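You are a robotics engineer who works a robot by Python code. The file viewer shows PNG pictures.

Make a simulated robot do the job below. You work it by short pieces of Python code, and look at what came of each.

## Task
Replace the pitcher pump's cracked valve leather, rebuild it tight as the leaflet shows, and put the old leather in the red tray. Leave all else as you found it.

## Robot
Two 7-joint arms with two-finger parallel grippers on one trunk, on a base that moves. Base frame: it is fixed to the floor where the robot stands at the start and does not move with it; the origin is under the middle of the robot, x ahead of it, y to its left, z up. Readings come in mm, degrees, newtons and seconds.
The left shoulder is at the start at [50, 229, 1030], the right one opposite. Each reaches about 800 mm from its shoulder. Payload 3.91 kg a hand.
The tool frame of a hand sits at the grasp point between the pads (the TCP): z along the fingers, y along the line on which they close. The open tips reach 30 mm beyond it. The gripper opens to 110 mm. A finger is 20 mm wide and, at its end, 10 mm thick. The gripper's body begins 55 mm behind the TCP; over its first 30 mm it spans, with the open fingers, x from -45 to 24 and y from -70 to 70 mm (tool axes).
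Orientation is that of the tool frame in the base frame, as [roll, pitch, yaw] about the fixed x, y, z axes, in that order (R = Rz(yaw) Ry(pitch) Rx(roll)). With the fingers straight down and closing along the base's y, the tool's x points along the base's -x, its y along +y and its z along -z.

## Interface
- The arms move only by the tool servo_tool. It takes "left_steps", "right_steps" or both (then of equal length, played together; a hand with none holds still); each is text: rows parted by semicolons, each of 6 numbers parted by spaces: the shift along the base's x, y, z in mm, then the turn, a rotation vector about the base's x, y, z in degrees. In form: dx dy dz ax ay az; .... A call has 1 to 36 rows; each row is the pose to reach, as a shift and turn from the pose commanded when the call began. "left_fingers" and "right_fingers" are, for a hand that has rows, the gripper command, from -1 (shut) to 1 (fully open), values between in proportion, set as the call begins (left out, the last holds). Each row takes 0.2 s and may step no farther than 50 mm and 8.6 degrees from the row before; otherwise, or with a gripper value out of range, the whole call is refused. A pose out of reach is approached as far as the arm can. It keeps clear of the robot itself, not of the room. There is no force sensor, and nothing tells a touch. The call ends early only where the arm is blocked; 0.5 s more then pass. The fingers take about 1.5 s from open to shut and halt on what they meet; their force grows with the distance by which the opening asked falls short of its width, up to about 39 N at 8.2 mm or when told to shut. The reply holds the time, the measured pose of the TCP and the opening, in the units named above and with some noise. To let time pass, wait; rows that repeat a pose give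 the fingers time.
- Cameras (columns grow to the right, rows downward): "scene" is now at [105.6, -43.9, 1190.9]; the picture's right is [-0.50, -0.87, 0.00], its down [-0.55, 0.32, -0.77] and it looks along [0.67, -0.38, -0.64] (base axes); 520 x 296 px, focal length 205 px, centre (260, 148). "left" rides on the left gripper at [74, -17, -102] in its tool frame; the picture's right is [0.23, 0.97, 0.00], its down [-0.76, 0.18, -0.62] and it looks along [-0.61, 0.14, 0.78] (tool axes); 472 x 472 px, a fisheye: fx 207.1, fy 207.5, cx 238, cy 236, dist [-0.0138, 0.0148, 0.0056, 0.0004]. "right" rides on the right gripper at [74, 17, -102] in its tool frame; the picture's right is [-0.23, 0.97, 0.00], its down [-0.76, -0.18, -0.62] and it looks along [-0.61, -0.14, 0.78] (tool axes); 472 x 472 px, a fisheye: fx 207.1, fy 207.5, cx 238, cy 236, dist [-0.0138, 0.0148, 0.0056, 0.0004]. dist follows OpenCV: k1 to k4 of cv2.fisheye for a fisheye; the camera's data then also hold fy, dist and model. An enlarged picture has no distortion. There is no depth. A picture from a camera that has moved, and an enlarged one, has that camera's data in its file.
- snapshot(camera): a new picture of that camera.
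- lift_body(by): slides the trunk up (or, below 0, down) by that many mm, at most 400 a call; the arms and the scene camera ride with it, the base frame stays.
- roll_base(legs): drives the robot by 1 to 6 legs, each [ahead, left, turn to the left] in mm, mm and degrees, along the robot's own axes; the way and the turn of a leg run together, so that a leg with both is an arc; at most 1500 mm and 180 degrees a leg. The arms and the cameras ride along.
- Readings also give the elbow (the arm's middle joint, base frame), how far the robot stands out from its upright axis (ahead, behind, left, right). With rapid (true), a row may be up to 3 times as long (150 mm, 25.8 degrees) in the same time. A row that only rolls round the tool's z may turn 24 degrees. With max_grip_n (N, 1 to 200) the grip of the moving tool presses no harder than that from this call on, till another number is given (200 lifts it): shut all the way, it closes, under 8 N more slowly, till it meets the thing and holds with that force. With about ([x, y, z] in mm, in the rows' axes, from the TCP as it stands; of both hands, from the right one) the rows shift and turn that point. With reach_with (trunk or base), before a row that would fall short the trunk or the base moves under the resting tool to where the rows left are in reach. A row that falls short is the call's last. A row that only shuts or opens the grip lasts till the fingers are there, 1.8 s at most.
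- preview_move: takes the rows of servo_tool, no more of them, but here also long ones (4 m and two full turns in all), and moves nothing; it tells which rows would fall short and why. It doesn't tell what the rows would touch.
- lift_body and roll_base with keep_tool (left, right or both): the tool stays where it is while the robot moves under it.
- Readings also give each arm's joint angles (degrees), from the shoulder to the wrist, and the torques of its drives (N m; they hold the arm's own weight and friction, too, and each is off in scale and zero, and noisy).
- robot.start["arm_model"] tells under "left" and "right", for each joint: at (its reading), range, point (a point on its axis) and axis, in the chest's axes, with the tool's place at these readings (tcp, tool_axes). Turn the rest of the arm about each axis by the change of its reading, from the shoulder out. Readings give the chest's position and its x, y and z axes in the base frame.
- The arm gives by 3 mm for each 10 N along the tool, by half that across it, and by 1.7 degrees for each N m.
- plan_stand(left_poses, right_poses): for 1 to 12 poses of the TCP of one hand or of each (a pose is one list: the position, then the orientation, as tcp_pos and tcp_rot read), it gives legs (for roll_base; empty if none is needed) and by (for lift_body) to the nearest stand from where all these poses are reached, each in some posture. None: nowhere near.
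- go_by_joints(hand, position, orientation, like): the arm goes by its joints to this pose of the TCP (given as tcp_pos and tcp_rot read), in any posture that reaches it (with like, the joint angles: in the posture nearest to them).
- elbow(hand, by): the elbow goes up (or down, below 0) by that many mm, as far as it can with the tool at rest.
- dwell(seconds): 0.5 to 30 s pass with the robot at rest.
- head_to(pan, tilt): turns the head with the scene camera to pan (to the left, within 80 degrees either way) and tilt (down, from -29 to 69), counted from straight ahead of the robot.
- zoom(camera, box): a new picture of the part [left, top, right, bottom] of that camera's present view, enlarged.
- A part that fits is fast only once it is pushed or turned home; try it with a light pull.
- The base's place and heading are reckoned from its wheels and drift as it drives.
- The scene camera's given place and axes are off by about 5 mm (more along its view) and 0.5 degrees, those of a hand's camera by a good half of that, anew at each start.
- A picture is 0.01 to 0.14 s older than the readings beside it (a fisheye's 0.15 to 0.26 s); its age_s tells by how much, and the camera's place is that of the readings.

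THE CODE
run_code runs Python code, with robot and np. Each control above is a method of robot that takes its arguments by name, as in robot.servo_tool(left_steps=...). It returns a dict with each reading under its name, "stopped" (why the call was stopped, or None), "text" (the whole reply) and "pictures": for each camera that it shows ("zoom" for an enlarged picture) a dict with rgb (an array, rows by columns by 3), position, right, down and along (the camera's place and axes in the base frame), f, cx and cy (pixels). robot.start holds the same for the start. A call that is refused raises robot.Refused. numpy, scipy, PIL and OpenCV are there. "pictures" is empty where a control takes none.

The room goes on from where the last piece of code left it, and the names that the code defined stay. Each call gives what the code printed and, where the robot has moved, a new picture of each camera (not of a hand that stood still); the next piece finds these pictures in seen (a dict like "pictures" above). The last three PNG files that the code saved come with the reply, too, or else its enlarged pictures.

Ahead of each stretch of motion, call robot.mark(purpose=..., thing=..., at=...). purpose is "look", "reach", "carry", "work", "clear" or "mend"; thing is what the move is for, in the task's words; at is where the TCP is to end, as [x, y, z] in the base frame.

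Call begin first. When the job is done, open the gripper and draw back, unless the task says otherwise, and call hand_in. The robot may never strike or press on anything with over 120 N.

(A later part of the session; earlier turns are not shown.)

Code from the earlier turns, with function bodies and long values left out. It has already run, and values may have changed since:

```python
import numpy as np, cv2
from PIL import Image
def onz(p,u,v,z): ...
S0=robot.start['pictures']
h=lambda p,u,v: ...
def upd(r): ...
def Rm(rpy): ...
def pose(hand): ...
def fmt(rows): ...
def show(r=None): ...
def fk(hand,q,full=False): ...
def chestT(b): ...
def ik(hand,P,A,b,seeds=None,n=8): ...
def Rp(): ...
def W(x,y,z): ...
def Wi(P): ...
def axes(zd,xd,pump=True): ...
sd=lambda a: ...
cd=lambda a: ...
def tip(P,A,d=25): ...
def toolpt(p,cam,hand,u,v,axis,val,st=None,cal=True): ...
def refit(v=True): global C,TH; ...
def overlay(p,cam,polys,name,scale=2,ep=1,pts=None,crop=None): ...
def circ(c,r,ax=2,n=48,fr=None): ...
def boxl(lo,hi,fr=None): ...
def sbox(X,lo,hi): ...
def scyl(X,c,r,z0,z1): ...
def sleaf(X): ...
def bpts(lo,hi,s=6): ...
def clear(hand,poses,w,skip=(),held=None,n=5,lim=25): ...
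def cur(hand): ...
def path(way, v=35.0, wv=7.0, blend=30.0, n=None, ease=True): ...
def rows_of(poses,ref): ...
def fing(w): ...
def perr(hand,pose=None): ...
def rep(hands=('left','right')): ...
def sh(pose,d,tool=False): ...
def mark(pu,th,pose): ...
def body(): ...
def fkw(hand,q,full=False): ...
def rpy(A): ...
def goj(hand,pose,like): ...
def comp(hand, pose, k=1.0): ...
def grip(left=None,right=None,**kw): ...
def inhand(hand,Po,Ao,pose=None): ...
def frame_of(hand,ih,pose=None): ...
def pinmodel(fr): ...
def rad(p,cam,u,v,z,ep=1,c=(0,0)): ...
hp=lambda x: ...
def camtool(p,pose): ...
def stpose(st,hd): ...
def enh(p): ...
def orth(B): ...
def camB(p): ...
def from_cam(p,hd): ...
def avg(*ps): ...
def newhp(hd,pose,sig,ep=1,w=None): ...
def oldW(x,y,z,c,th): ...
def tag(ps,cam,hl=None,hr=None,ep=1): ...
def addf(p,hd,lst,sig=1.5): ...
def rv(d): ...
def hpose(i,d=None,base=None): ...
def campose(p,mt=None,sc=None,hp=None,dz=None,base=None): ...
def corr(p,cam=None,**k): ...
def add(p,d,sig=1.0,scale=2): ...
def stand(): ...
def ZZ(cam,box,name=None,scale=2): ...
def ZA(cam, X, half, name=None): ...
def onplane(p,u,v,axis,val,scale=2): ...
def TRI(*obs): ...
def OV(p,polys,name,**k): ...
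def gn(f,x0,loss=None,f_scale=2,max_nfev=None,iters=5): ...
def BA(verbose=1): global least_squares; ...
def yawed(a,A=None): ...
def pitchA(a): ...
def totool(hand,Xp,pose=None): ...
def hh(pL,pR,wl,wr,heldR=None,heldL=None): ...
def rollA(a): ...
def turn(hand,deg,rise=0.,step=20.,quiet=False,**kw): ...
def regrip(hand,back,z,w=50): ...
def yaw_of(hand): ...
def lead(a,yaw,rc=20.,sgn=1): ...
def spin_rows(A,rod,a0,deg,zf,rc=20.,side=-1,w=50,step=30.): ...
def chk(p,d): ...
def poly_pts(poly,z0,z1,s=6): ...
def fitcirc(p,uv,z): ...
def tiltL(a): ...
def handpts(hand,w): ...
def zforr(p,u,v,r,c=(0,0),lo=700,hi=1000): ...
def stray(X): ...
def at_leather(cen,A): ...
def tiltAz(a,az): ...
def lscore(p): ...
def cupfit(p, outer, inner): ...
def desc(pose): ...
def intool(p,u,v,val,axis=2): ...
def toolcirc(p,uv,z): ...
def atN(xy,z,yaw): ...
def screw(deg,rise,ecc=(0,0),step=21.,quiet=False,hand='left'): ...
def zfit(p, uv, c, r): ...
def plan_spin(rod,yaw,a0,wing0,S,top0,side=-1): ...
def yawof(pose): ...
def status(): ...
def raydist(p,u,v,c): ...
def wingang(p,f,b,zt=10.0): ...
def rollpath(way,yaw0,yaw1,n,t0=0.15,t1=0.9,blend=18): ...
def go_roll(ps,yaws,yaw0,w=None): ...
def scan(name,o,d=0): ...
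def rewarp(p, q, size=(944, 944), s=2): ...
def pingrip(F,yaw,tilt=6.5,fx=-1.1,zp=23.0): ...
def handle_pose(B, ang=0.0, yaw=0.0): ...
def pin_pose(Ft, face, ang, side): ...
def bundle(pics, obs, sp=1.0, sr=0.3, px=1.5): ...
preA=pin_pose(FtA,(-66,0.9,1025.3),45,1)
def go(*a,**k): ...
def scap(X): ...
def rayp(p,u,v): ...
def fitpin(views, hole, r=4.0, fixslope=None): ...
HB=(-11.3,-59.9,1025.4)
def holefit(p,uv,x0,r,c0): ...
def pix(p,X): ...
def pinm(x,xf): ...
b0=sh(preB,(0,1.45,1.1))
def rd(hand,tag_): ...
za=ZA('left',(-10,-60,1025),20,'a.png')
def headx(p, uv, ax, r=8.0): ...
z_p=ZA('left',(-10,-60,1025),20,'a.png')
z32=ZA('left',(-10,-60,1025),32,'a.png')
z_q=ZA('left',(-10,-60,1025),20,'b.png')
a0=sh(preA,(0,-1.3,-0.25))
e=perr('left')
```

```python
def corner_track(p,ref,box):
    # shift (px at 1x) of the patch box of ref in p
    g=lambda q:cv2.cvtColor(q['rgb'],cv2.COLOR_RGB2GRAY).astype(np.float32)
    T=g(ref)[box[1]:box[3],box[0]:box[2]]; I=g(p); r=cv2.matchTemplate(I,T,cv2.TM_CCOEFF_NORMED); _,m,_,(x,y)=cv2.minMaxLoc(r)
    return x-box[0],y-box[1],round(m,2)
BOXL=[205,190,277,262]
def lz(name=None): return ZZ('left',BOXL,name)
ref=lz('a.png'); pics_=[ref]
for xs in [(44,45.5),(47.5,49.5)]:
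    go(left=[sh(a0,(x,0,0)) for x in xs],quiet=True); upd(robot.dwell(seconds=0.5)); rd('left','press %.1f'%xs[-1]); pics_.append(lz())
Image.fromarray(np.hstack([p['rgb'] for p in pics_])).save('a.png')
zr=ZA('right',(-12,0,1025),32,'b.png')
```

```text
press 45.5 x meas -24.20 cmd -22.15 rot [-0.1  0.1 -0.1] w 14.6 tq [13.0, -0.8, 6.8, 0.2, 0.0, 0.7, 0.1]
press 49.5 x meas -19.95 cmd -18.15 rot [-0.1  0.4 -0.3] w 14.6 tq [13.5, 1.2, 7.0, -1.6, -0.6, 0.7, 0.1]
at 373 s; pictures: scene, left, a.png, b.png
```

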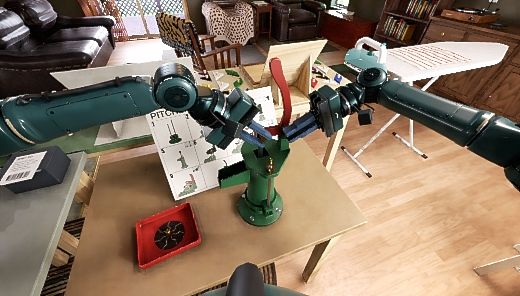

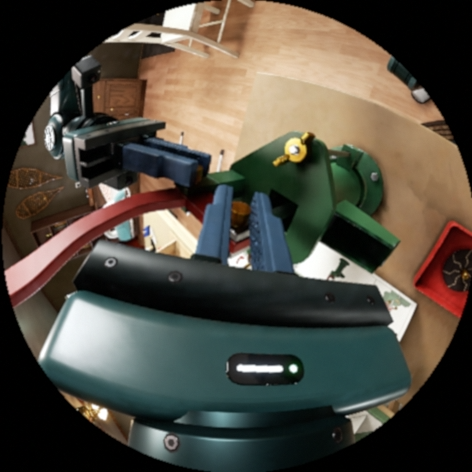

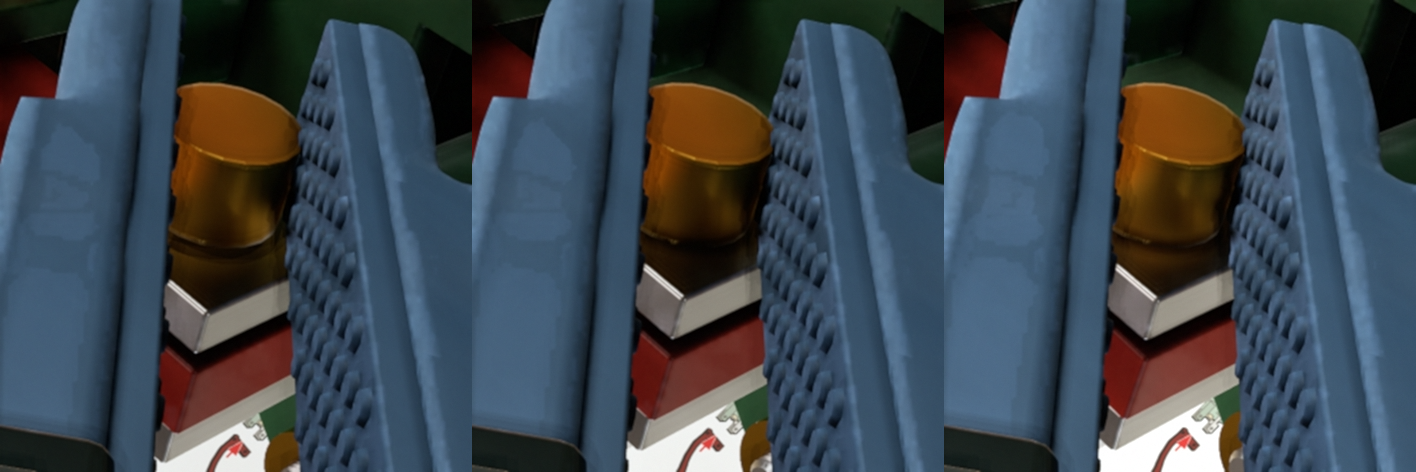

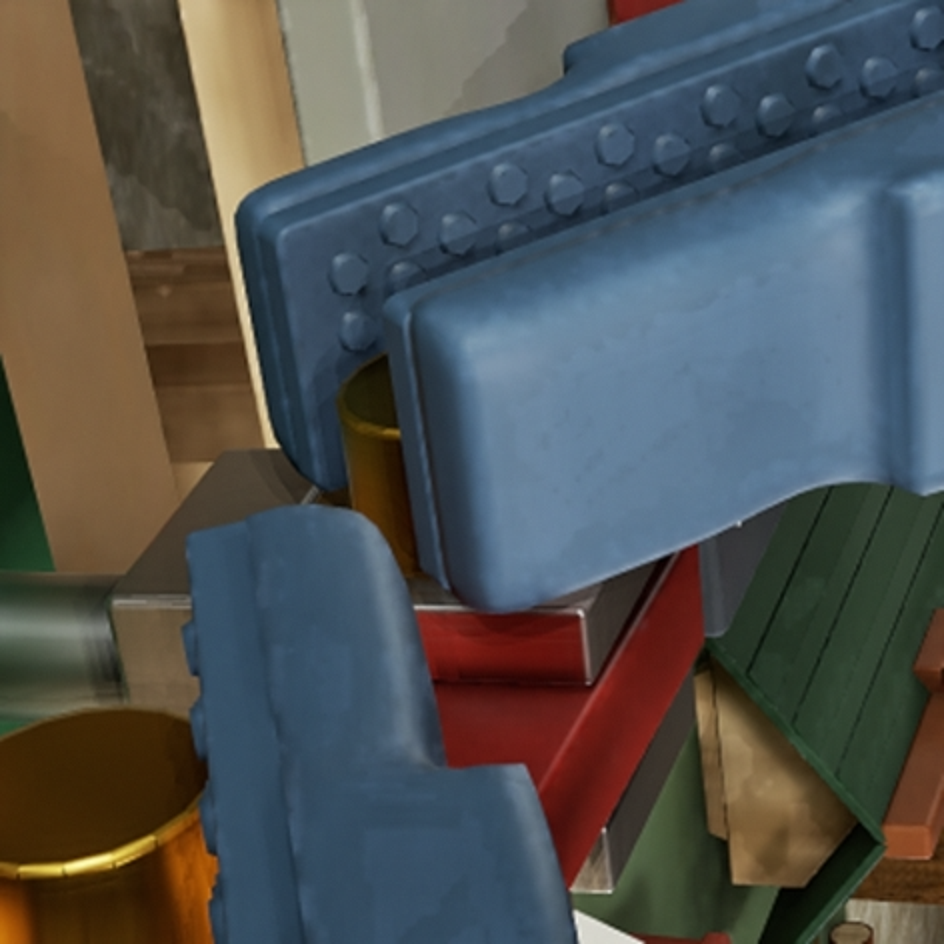

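```python
pics_=[]
for xs in [(47,44.5),(43,42),(41,40)]:
    go(left=[sh(a0,(x,0,0)) for x in xs],quiet=True); upd(robot.dwell(seconds=0.5)); rd('left','back %.1f'%xs[-1]); pics_.append(lz())
    dx,dy,m=corner_track(pics_[-1],ref,(175,290,280,400)); print('   fork shift in the hand picture',dx,dy,m)
    if dy>-2: break
Image.fromarray(np.hstack([p['rgb'] for p in pics_])).save('a.png')
zr=ZA('right',(-12,0,1025),32,'b.png')
```

```text
back 44.5 x meas -23.47 cmd -23.15 rot [ 0.   0.2 -0.1] w 14.6 tq [12.8, -1.1, 6.5, -0.2, 0.0, 0.6, 0.0]
   fork shift in the hand picture 6 -14 0.98
back 42.0 x meas -25.94 cmd -25.65 rot [-0.2  0.1 -0.2] w 14.6 tq [12.4, -0.1, 6.4, 0.0, 0.0, 0.5, 0.1]
   fork shift in the hand picture 2 -5 0.96
back 40.0 x meas -26.27 cmd -27.65 rot [-0.1  0.3 -0.1] w 14.6 tq [13.1, -0.7, 6.8, 0.2, 0.1, 0.7, 0.1]
   fork shift in the hand picture 1 0 0.95
at 377 s; pictures: scene, left, a.png, b.png
```

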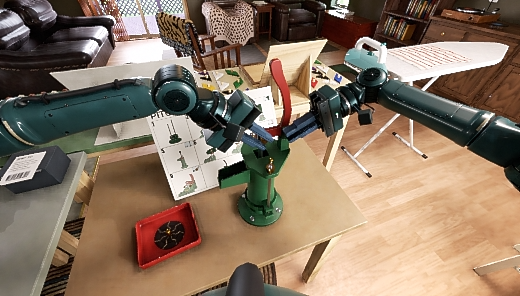

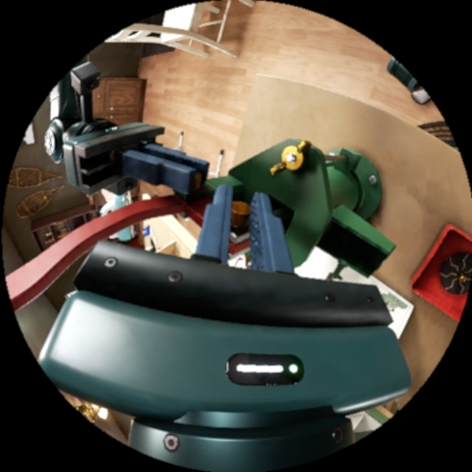

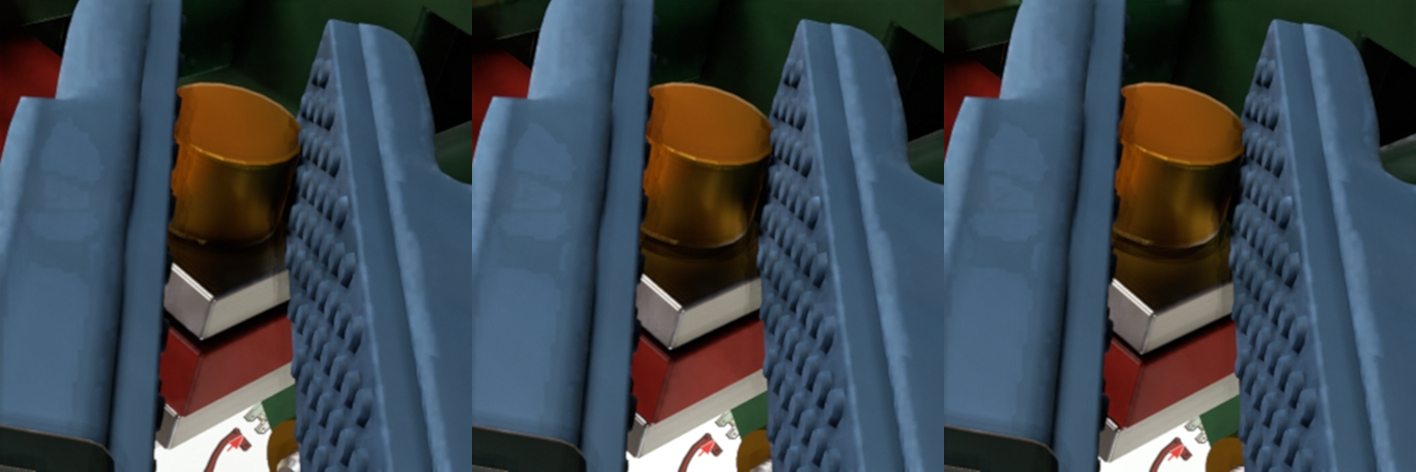

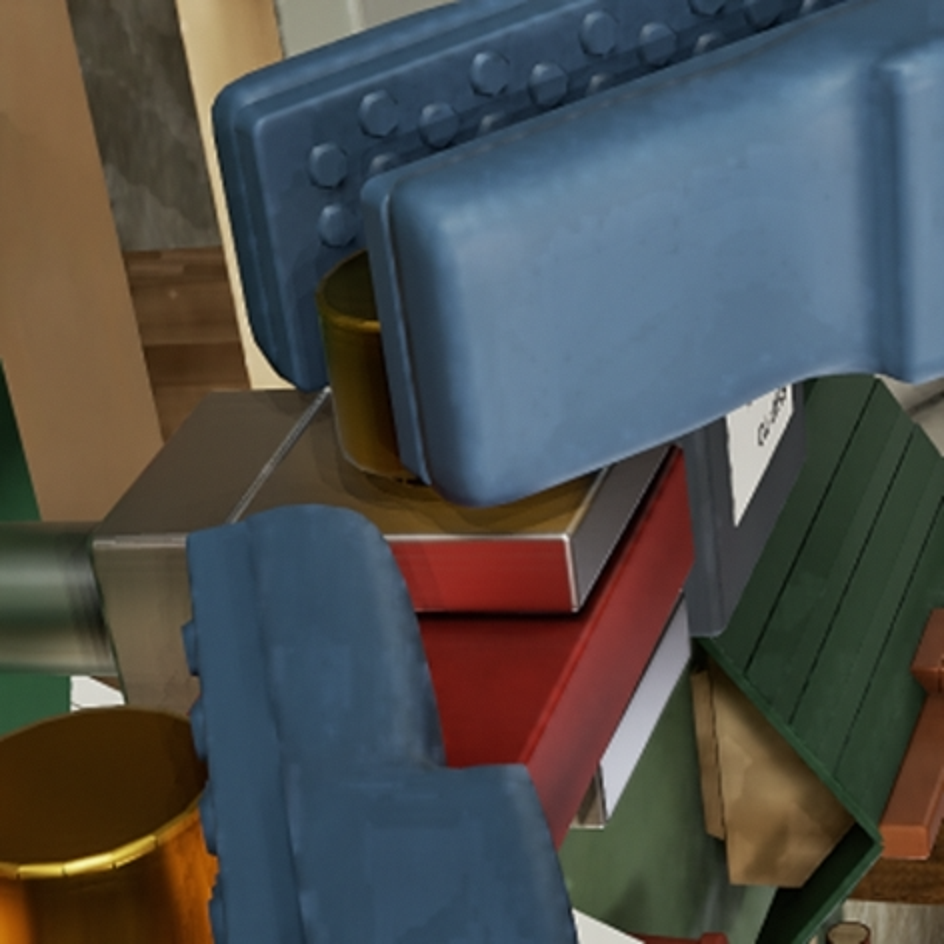

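```python
go(left=[sh(a0,(x,0,0)) for x in (43,47,50,52.5,54.5)],quiet=True); upd(robot.dwell(seconds=0.5)); rd('left','press'); pics_=[lz()]
print('   fork shift',corner_track(pics_[-1],ref,(175,290,280,400)))
zr=ZA('right',(-12,0,1025),32,'b.png')
Image.fromarray(np.hstack([p['rgb'] for p in pics_])).save('a.png')
```

```text
press x meas -19.25 cmd -13.15 rot [ 0.   0.8 -0.9] w 14.6 tq [13.8, 2.7, 7.6, -4.9, -1.7, 1.0, -0.0]
   fork shift (6, -13, 0.98)
at 379 s; pictures: scene, left, b.png, a.png
```

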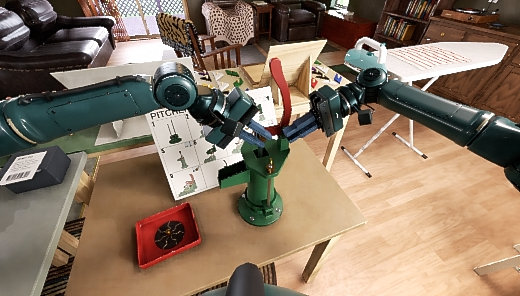

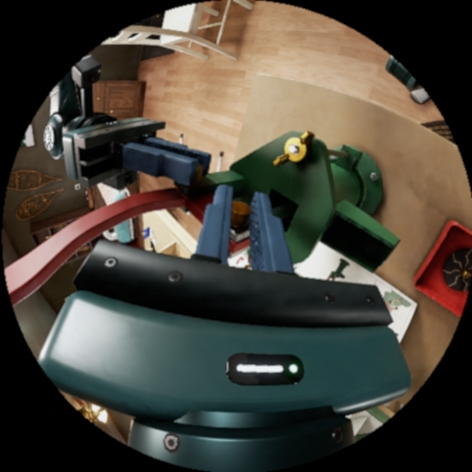

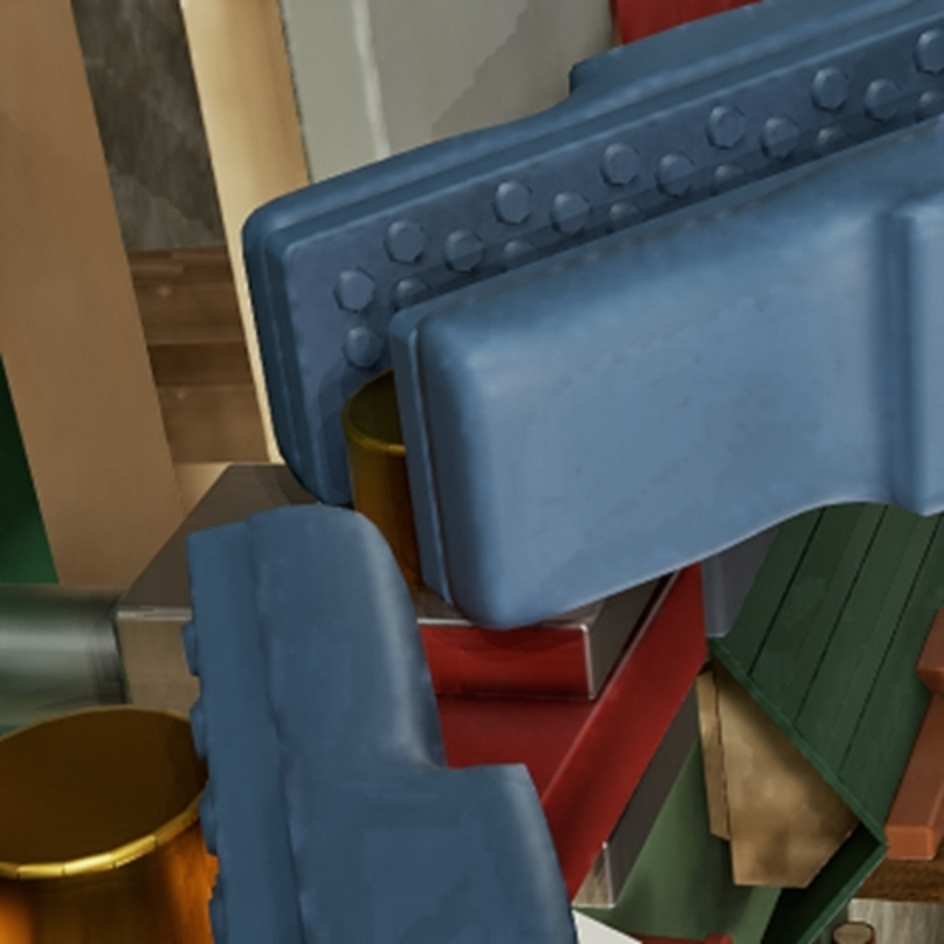

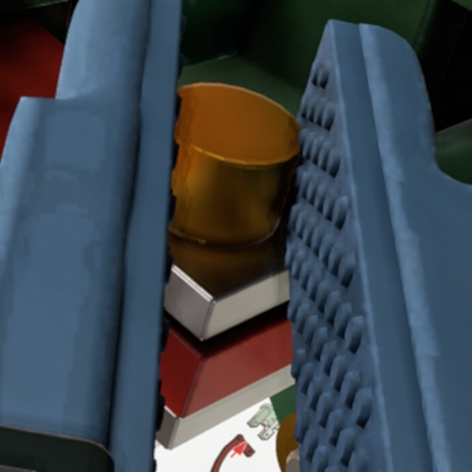

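```python
pics_=[]
for xs in [(51,47.5,45,44.3),(43,41.8)]:
    go(left=[sh(a0,(x,0,0)) for x in xs],quiet=True); upd(robot.dwell(seconds=0.5)); rd('left','back %.1f'%xs[-1]); pics_.append(lz())
    dx,dy,m=corner_track(pics_[-1],ref,(175,290,280,400)); print('   fork shift in the hand picture',dx,dy,m)
Image.fromarray(np.hstack([p['rgb'] for p in pics_])).save('a.png')
```

```text
back 44.3 x meas -23.23 cmd -23.35 rot [-0.2  0.2 -0.1] w 14.6 tq [12.5, -0.6, 6.1, -0.6, -0.1, 0.6, 0.1]
   fork shift in the hand picture 5 -12 0.97
back 41.8 x meas -26.46 cmd -25.85 rot [-0.1  0.3 -0.1] w 14.6 tq [12.6, -1.9, 6.4, 0.2, 0.0, 0.9, -0.0]
   fork shift in the hand picture 2 -5 0.96
at 381 s; pictures: scene, left, a.png
```

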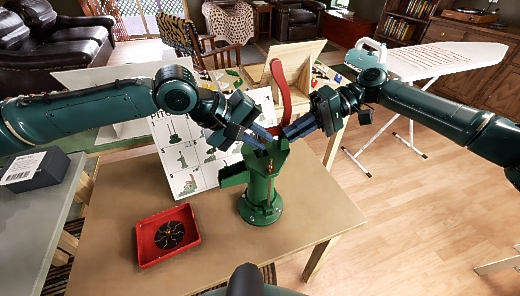

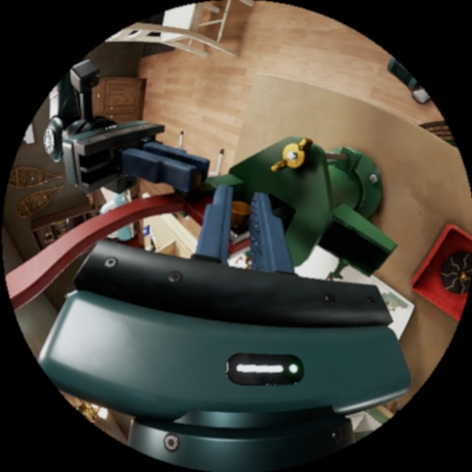

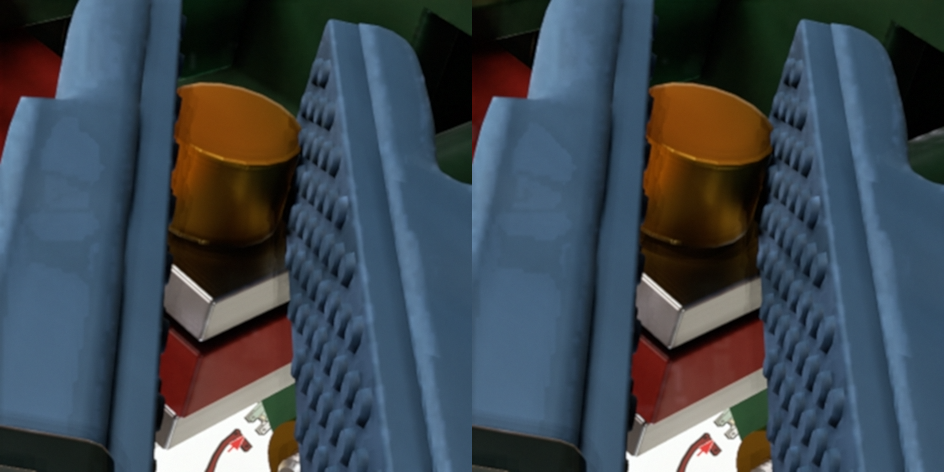

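```python
hA_=sh(a0,(45.6,0,0)); hB_=sh(b0,(45.3,0,0))
mark('work','pin',hA_)
go(left=[sh(a0,(43.5,0,0)),sh(a0,(45,0,0)),hA_],right=[sh(b0,(42.5,0,0)),sh(b0,(44.5,0,0)),hB_],quiet=True); rd('left','home'); rd('right','home')
outL=sh(sh(hA_,(0,0,-125),tool=True),(-35,20,0)); outR=sh(sh(hB_,(0,0,-125),tool=True),(-35,0,10))
wl=[hA_,sh(sh(hA_,(0,0,-35),tool=True),(-8,0,0)),outL]; wr=[hB_,sh(sh(hB_,(0,0,-35),tool=True),(-8,0,0)),outR]
pL=path(wl,v=26,blend=15,n=7); pR=path(wr,v=26,blend=15,n=7)
print(clear('left',pL,32,lim=20),clear('right',pR,32,lim=20),hh([hA_]+pL,[hB_]+pR,32,32))
mark('clear','pin',outL)
go(left=[hA_],right=[hB_],lw=32,rw=32,quiet=True)
go(left=pL,right=pR)
upd(robot.dwell(seconds=1.0))
za=ZA('scene',(0,-25,1015),42,'a.png'); zb=ZA('left',(0,-25,1020),48,'b.png'); zc=ZA('right',(0,-30,1010),55,'c.png')
```

```text
home x meas -21.25 cmd -22.05 rot [-0.1  0.2 -0.1] w 14.6 tq [12.1, -0.1, 6.7, -0.8, -0.2, 0.6, 0.0]
home x meas -21.40 cmd -21.39 rot [-0.   0.1  0.1] w 14.5 tq [14.7, 0.6, 7.4, 0.1, 1.0, 0.8, -0.1]
[('finger/clevis', 2.9, 0), ('finger/handle', 10.1, 0)] [('finger/post', 2.0, 0), ('finger/handle', 9.3, 0)] (np.float64(19.9), 0)
left tcp(pump) [ -57.84  126.01 1130.  ] w 31.4 meas-cmd [-0.79  1.35  0.  ] [-0.2   0.1   0.21] q [92, 56, -73, 125, 103, -60, 89]
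right tcp(pump) [ -55.   -193.46 1098.1 ] w 31.7 meas-cmd [ 1.4  -0.46 -0.66] [-0.    0.1   0.01] q [81, 51, -73, 70, 146, -94, 6]
t 385.6 stopped None chest z 1172.2
at 387 s; pictures: scene, right, left, a.png, b.png, c.png
```

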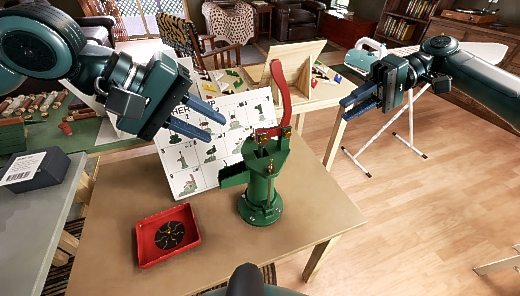

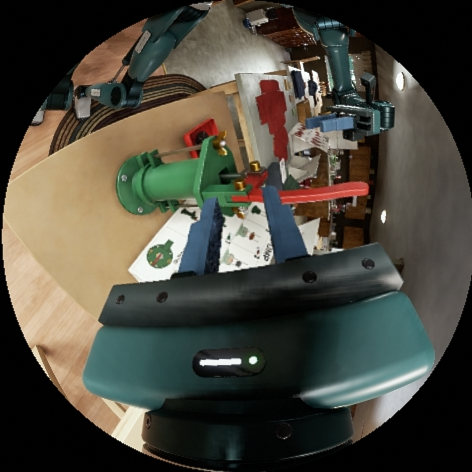

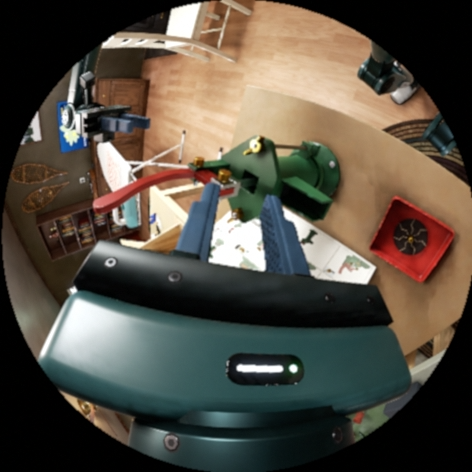

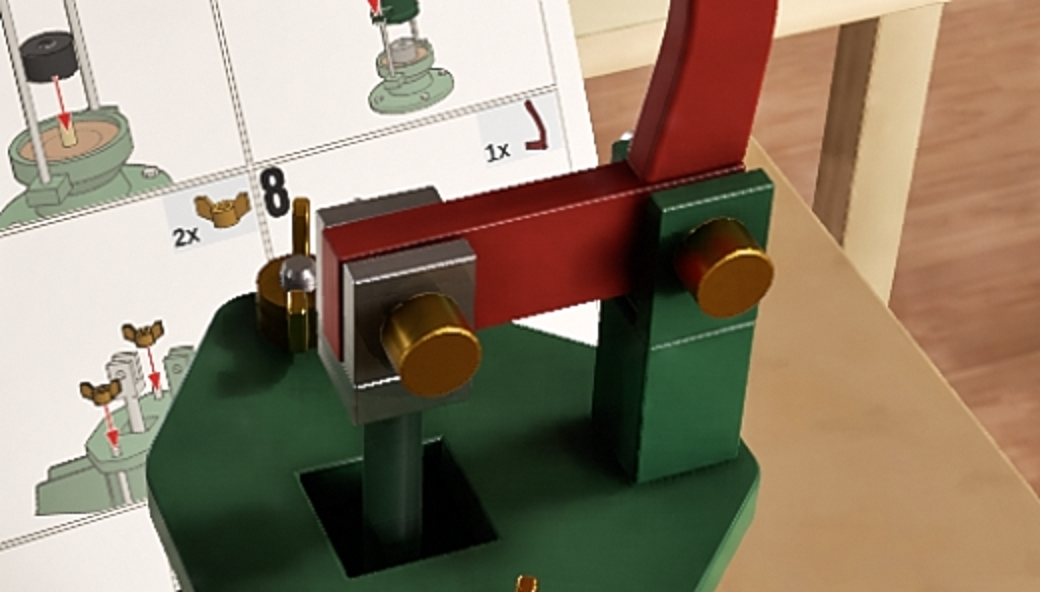

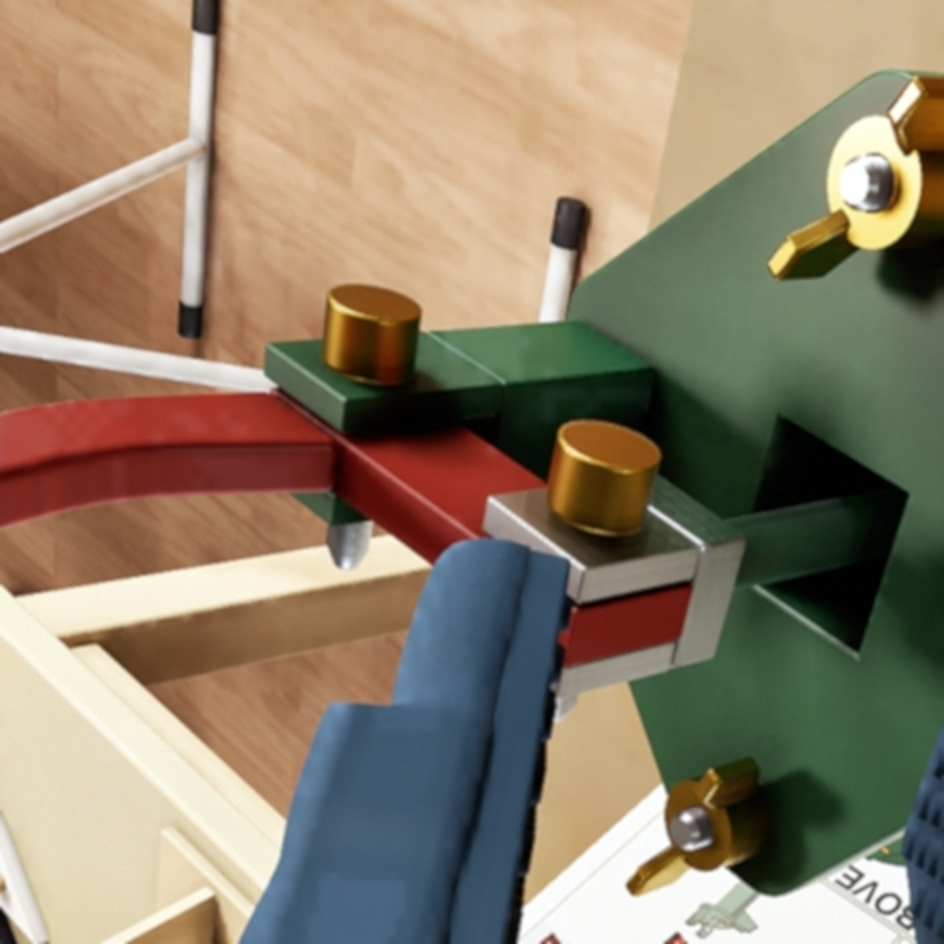

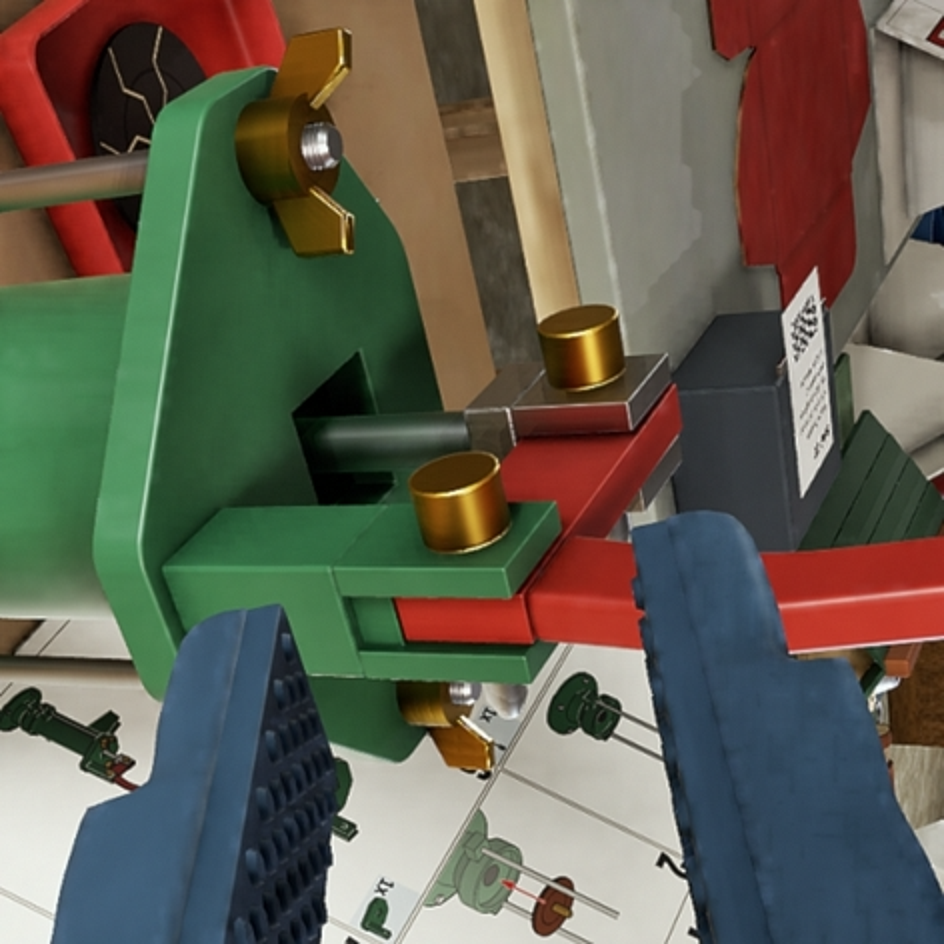

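```python
print('head A',TRI((za,440,361),(zb,609,446),(zc,578,322)),'fork face',TRI((za,475,258),(zb,488,498),(zc,627,402))[0])
print('head B',TRI((za,734,281),(zb,375,302),(zc,455,473)),'post face',TRI((za,772,183),(zb,266,344),(zc,506,568))[0])
upd(robot.dwell(seconds=2.0))
z1=ZZ('scene',[120,50,380,290-0],'a.png'); z2=ZA('scene',(-5,286,730),42,'b.png')
Image.fromarray(S0['scene']['rgb']).resize((1040,592),Image.BICUBIC).save('c.png')
```

```text
head A (array([ -25. ,    1.5, 1025.7]), [0.3, 0.6, 0.3]) fork face [ -13.2   -9.7 1037.9]
head B (array([ -23.4,  -58.5, 1025.8]), [0.8, 1.0, 0.3]) post face [ -12.2  -70.7 1038. ]
at 389 s; pictures: scene, a.png, b.png, c.png
```

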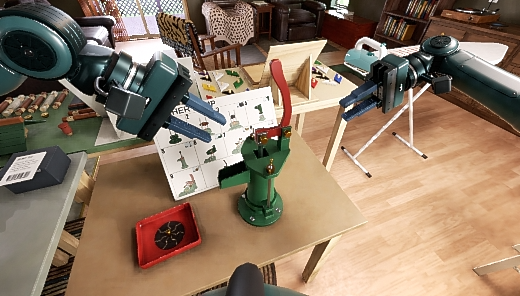

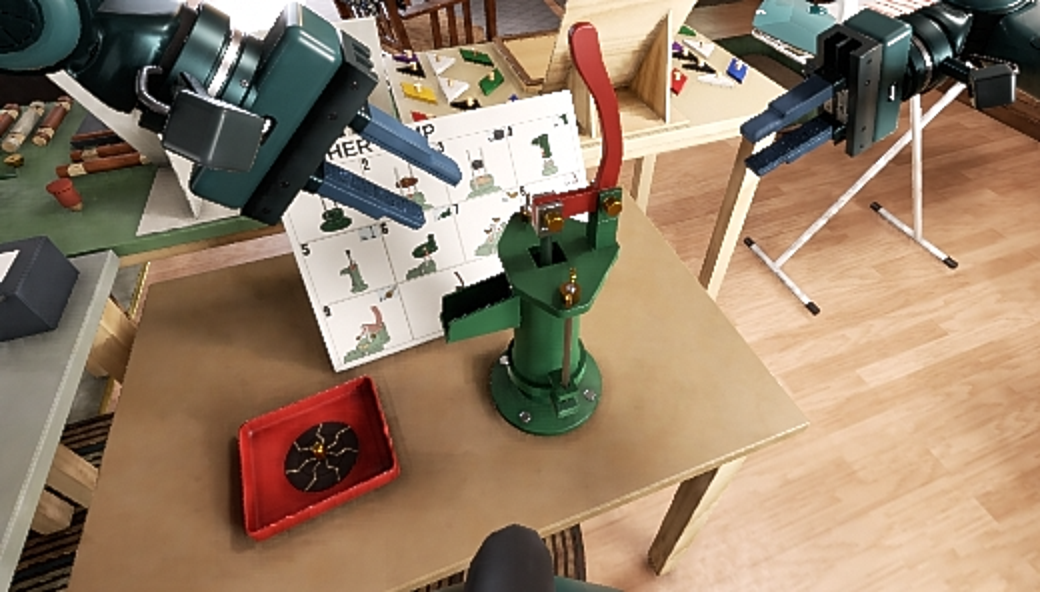

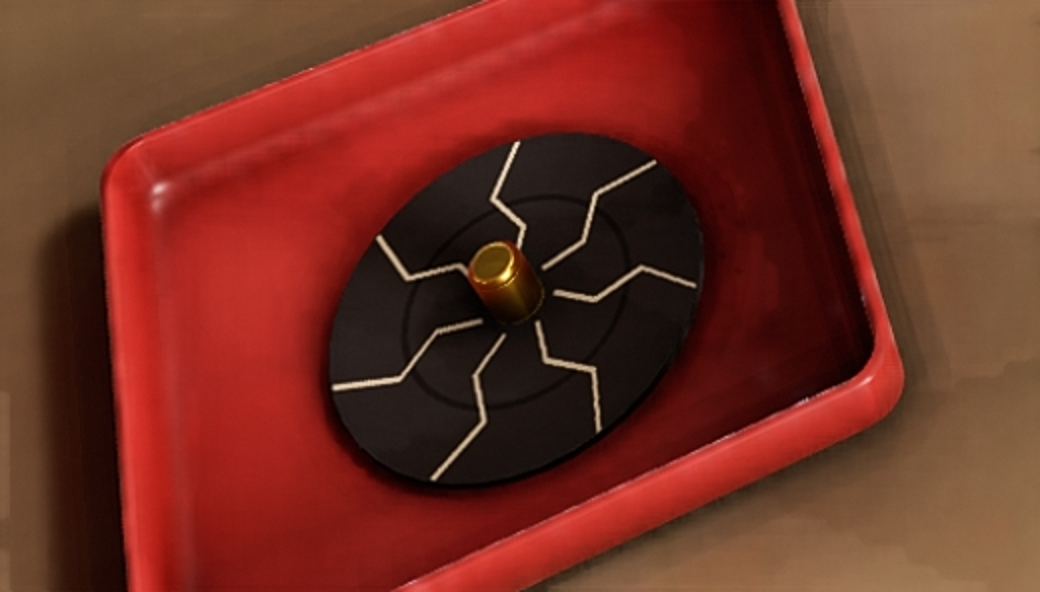

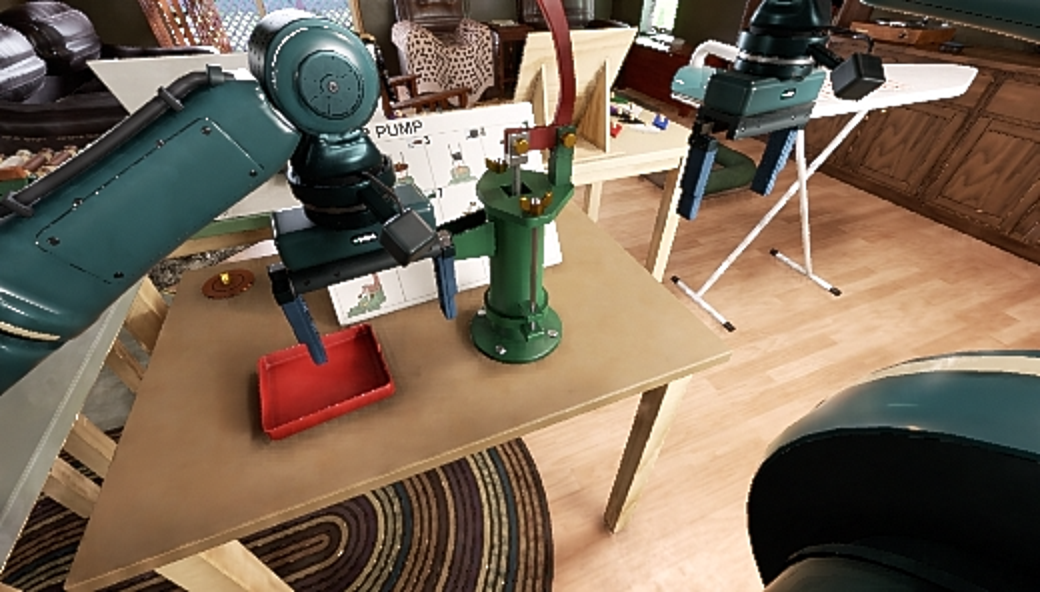

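Request:
hand_in()

```text
Handed in.
```

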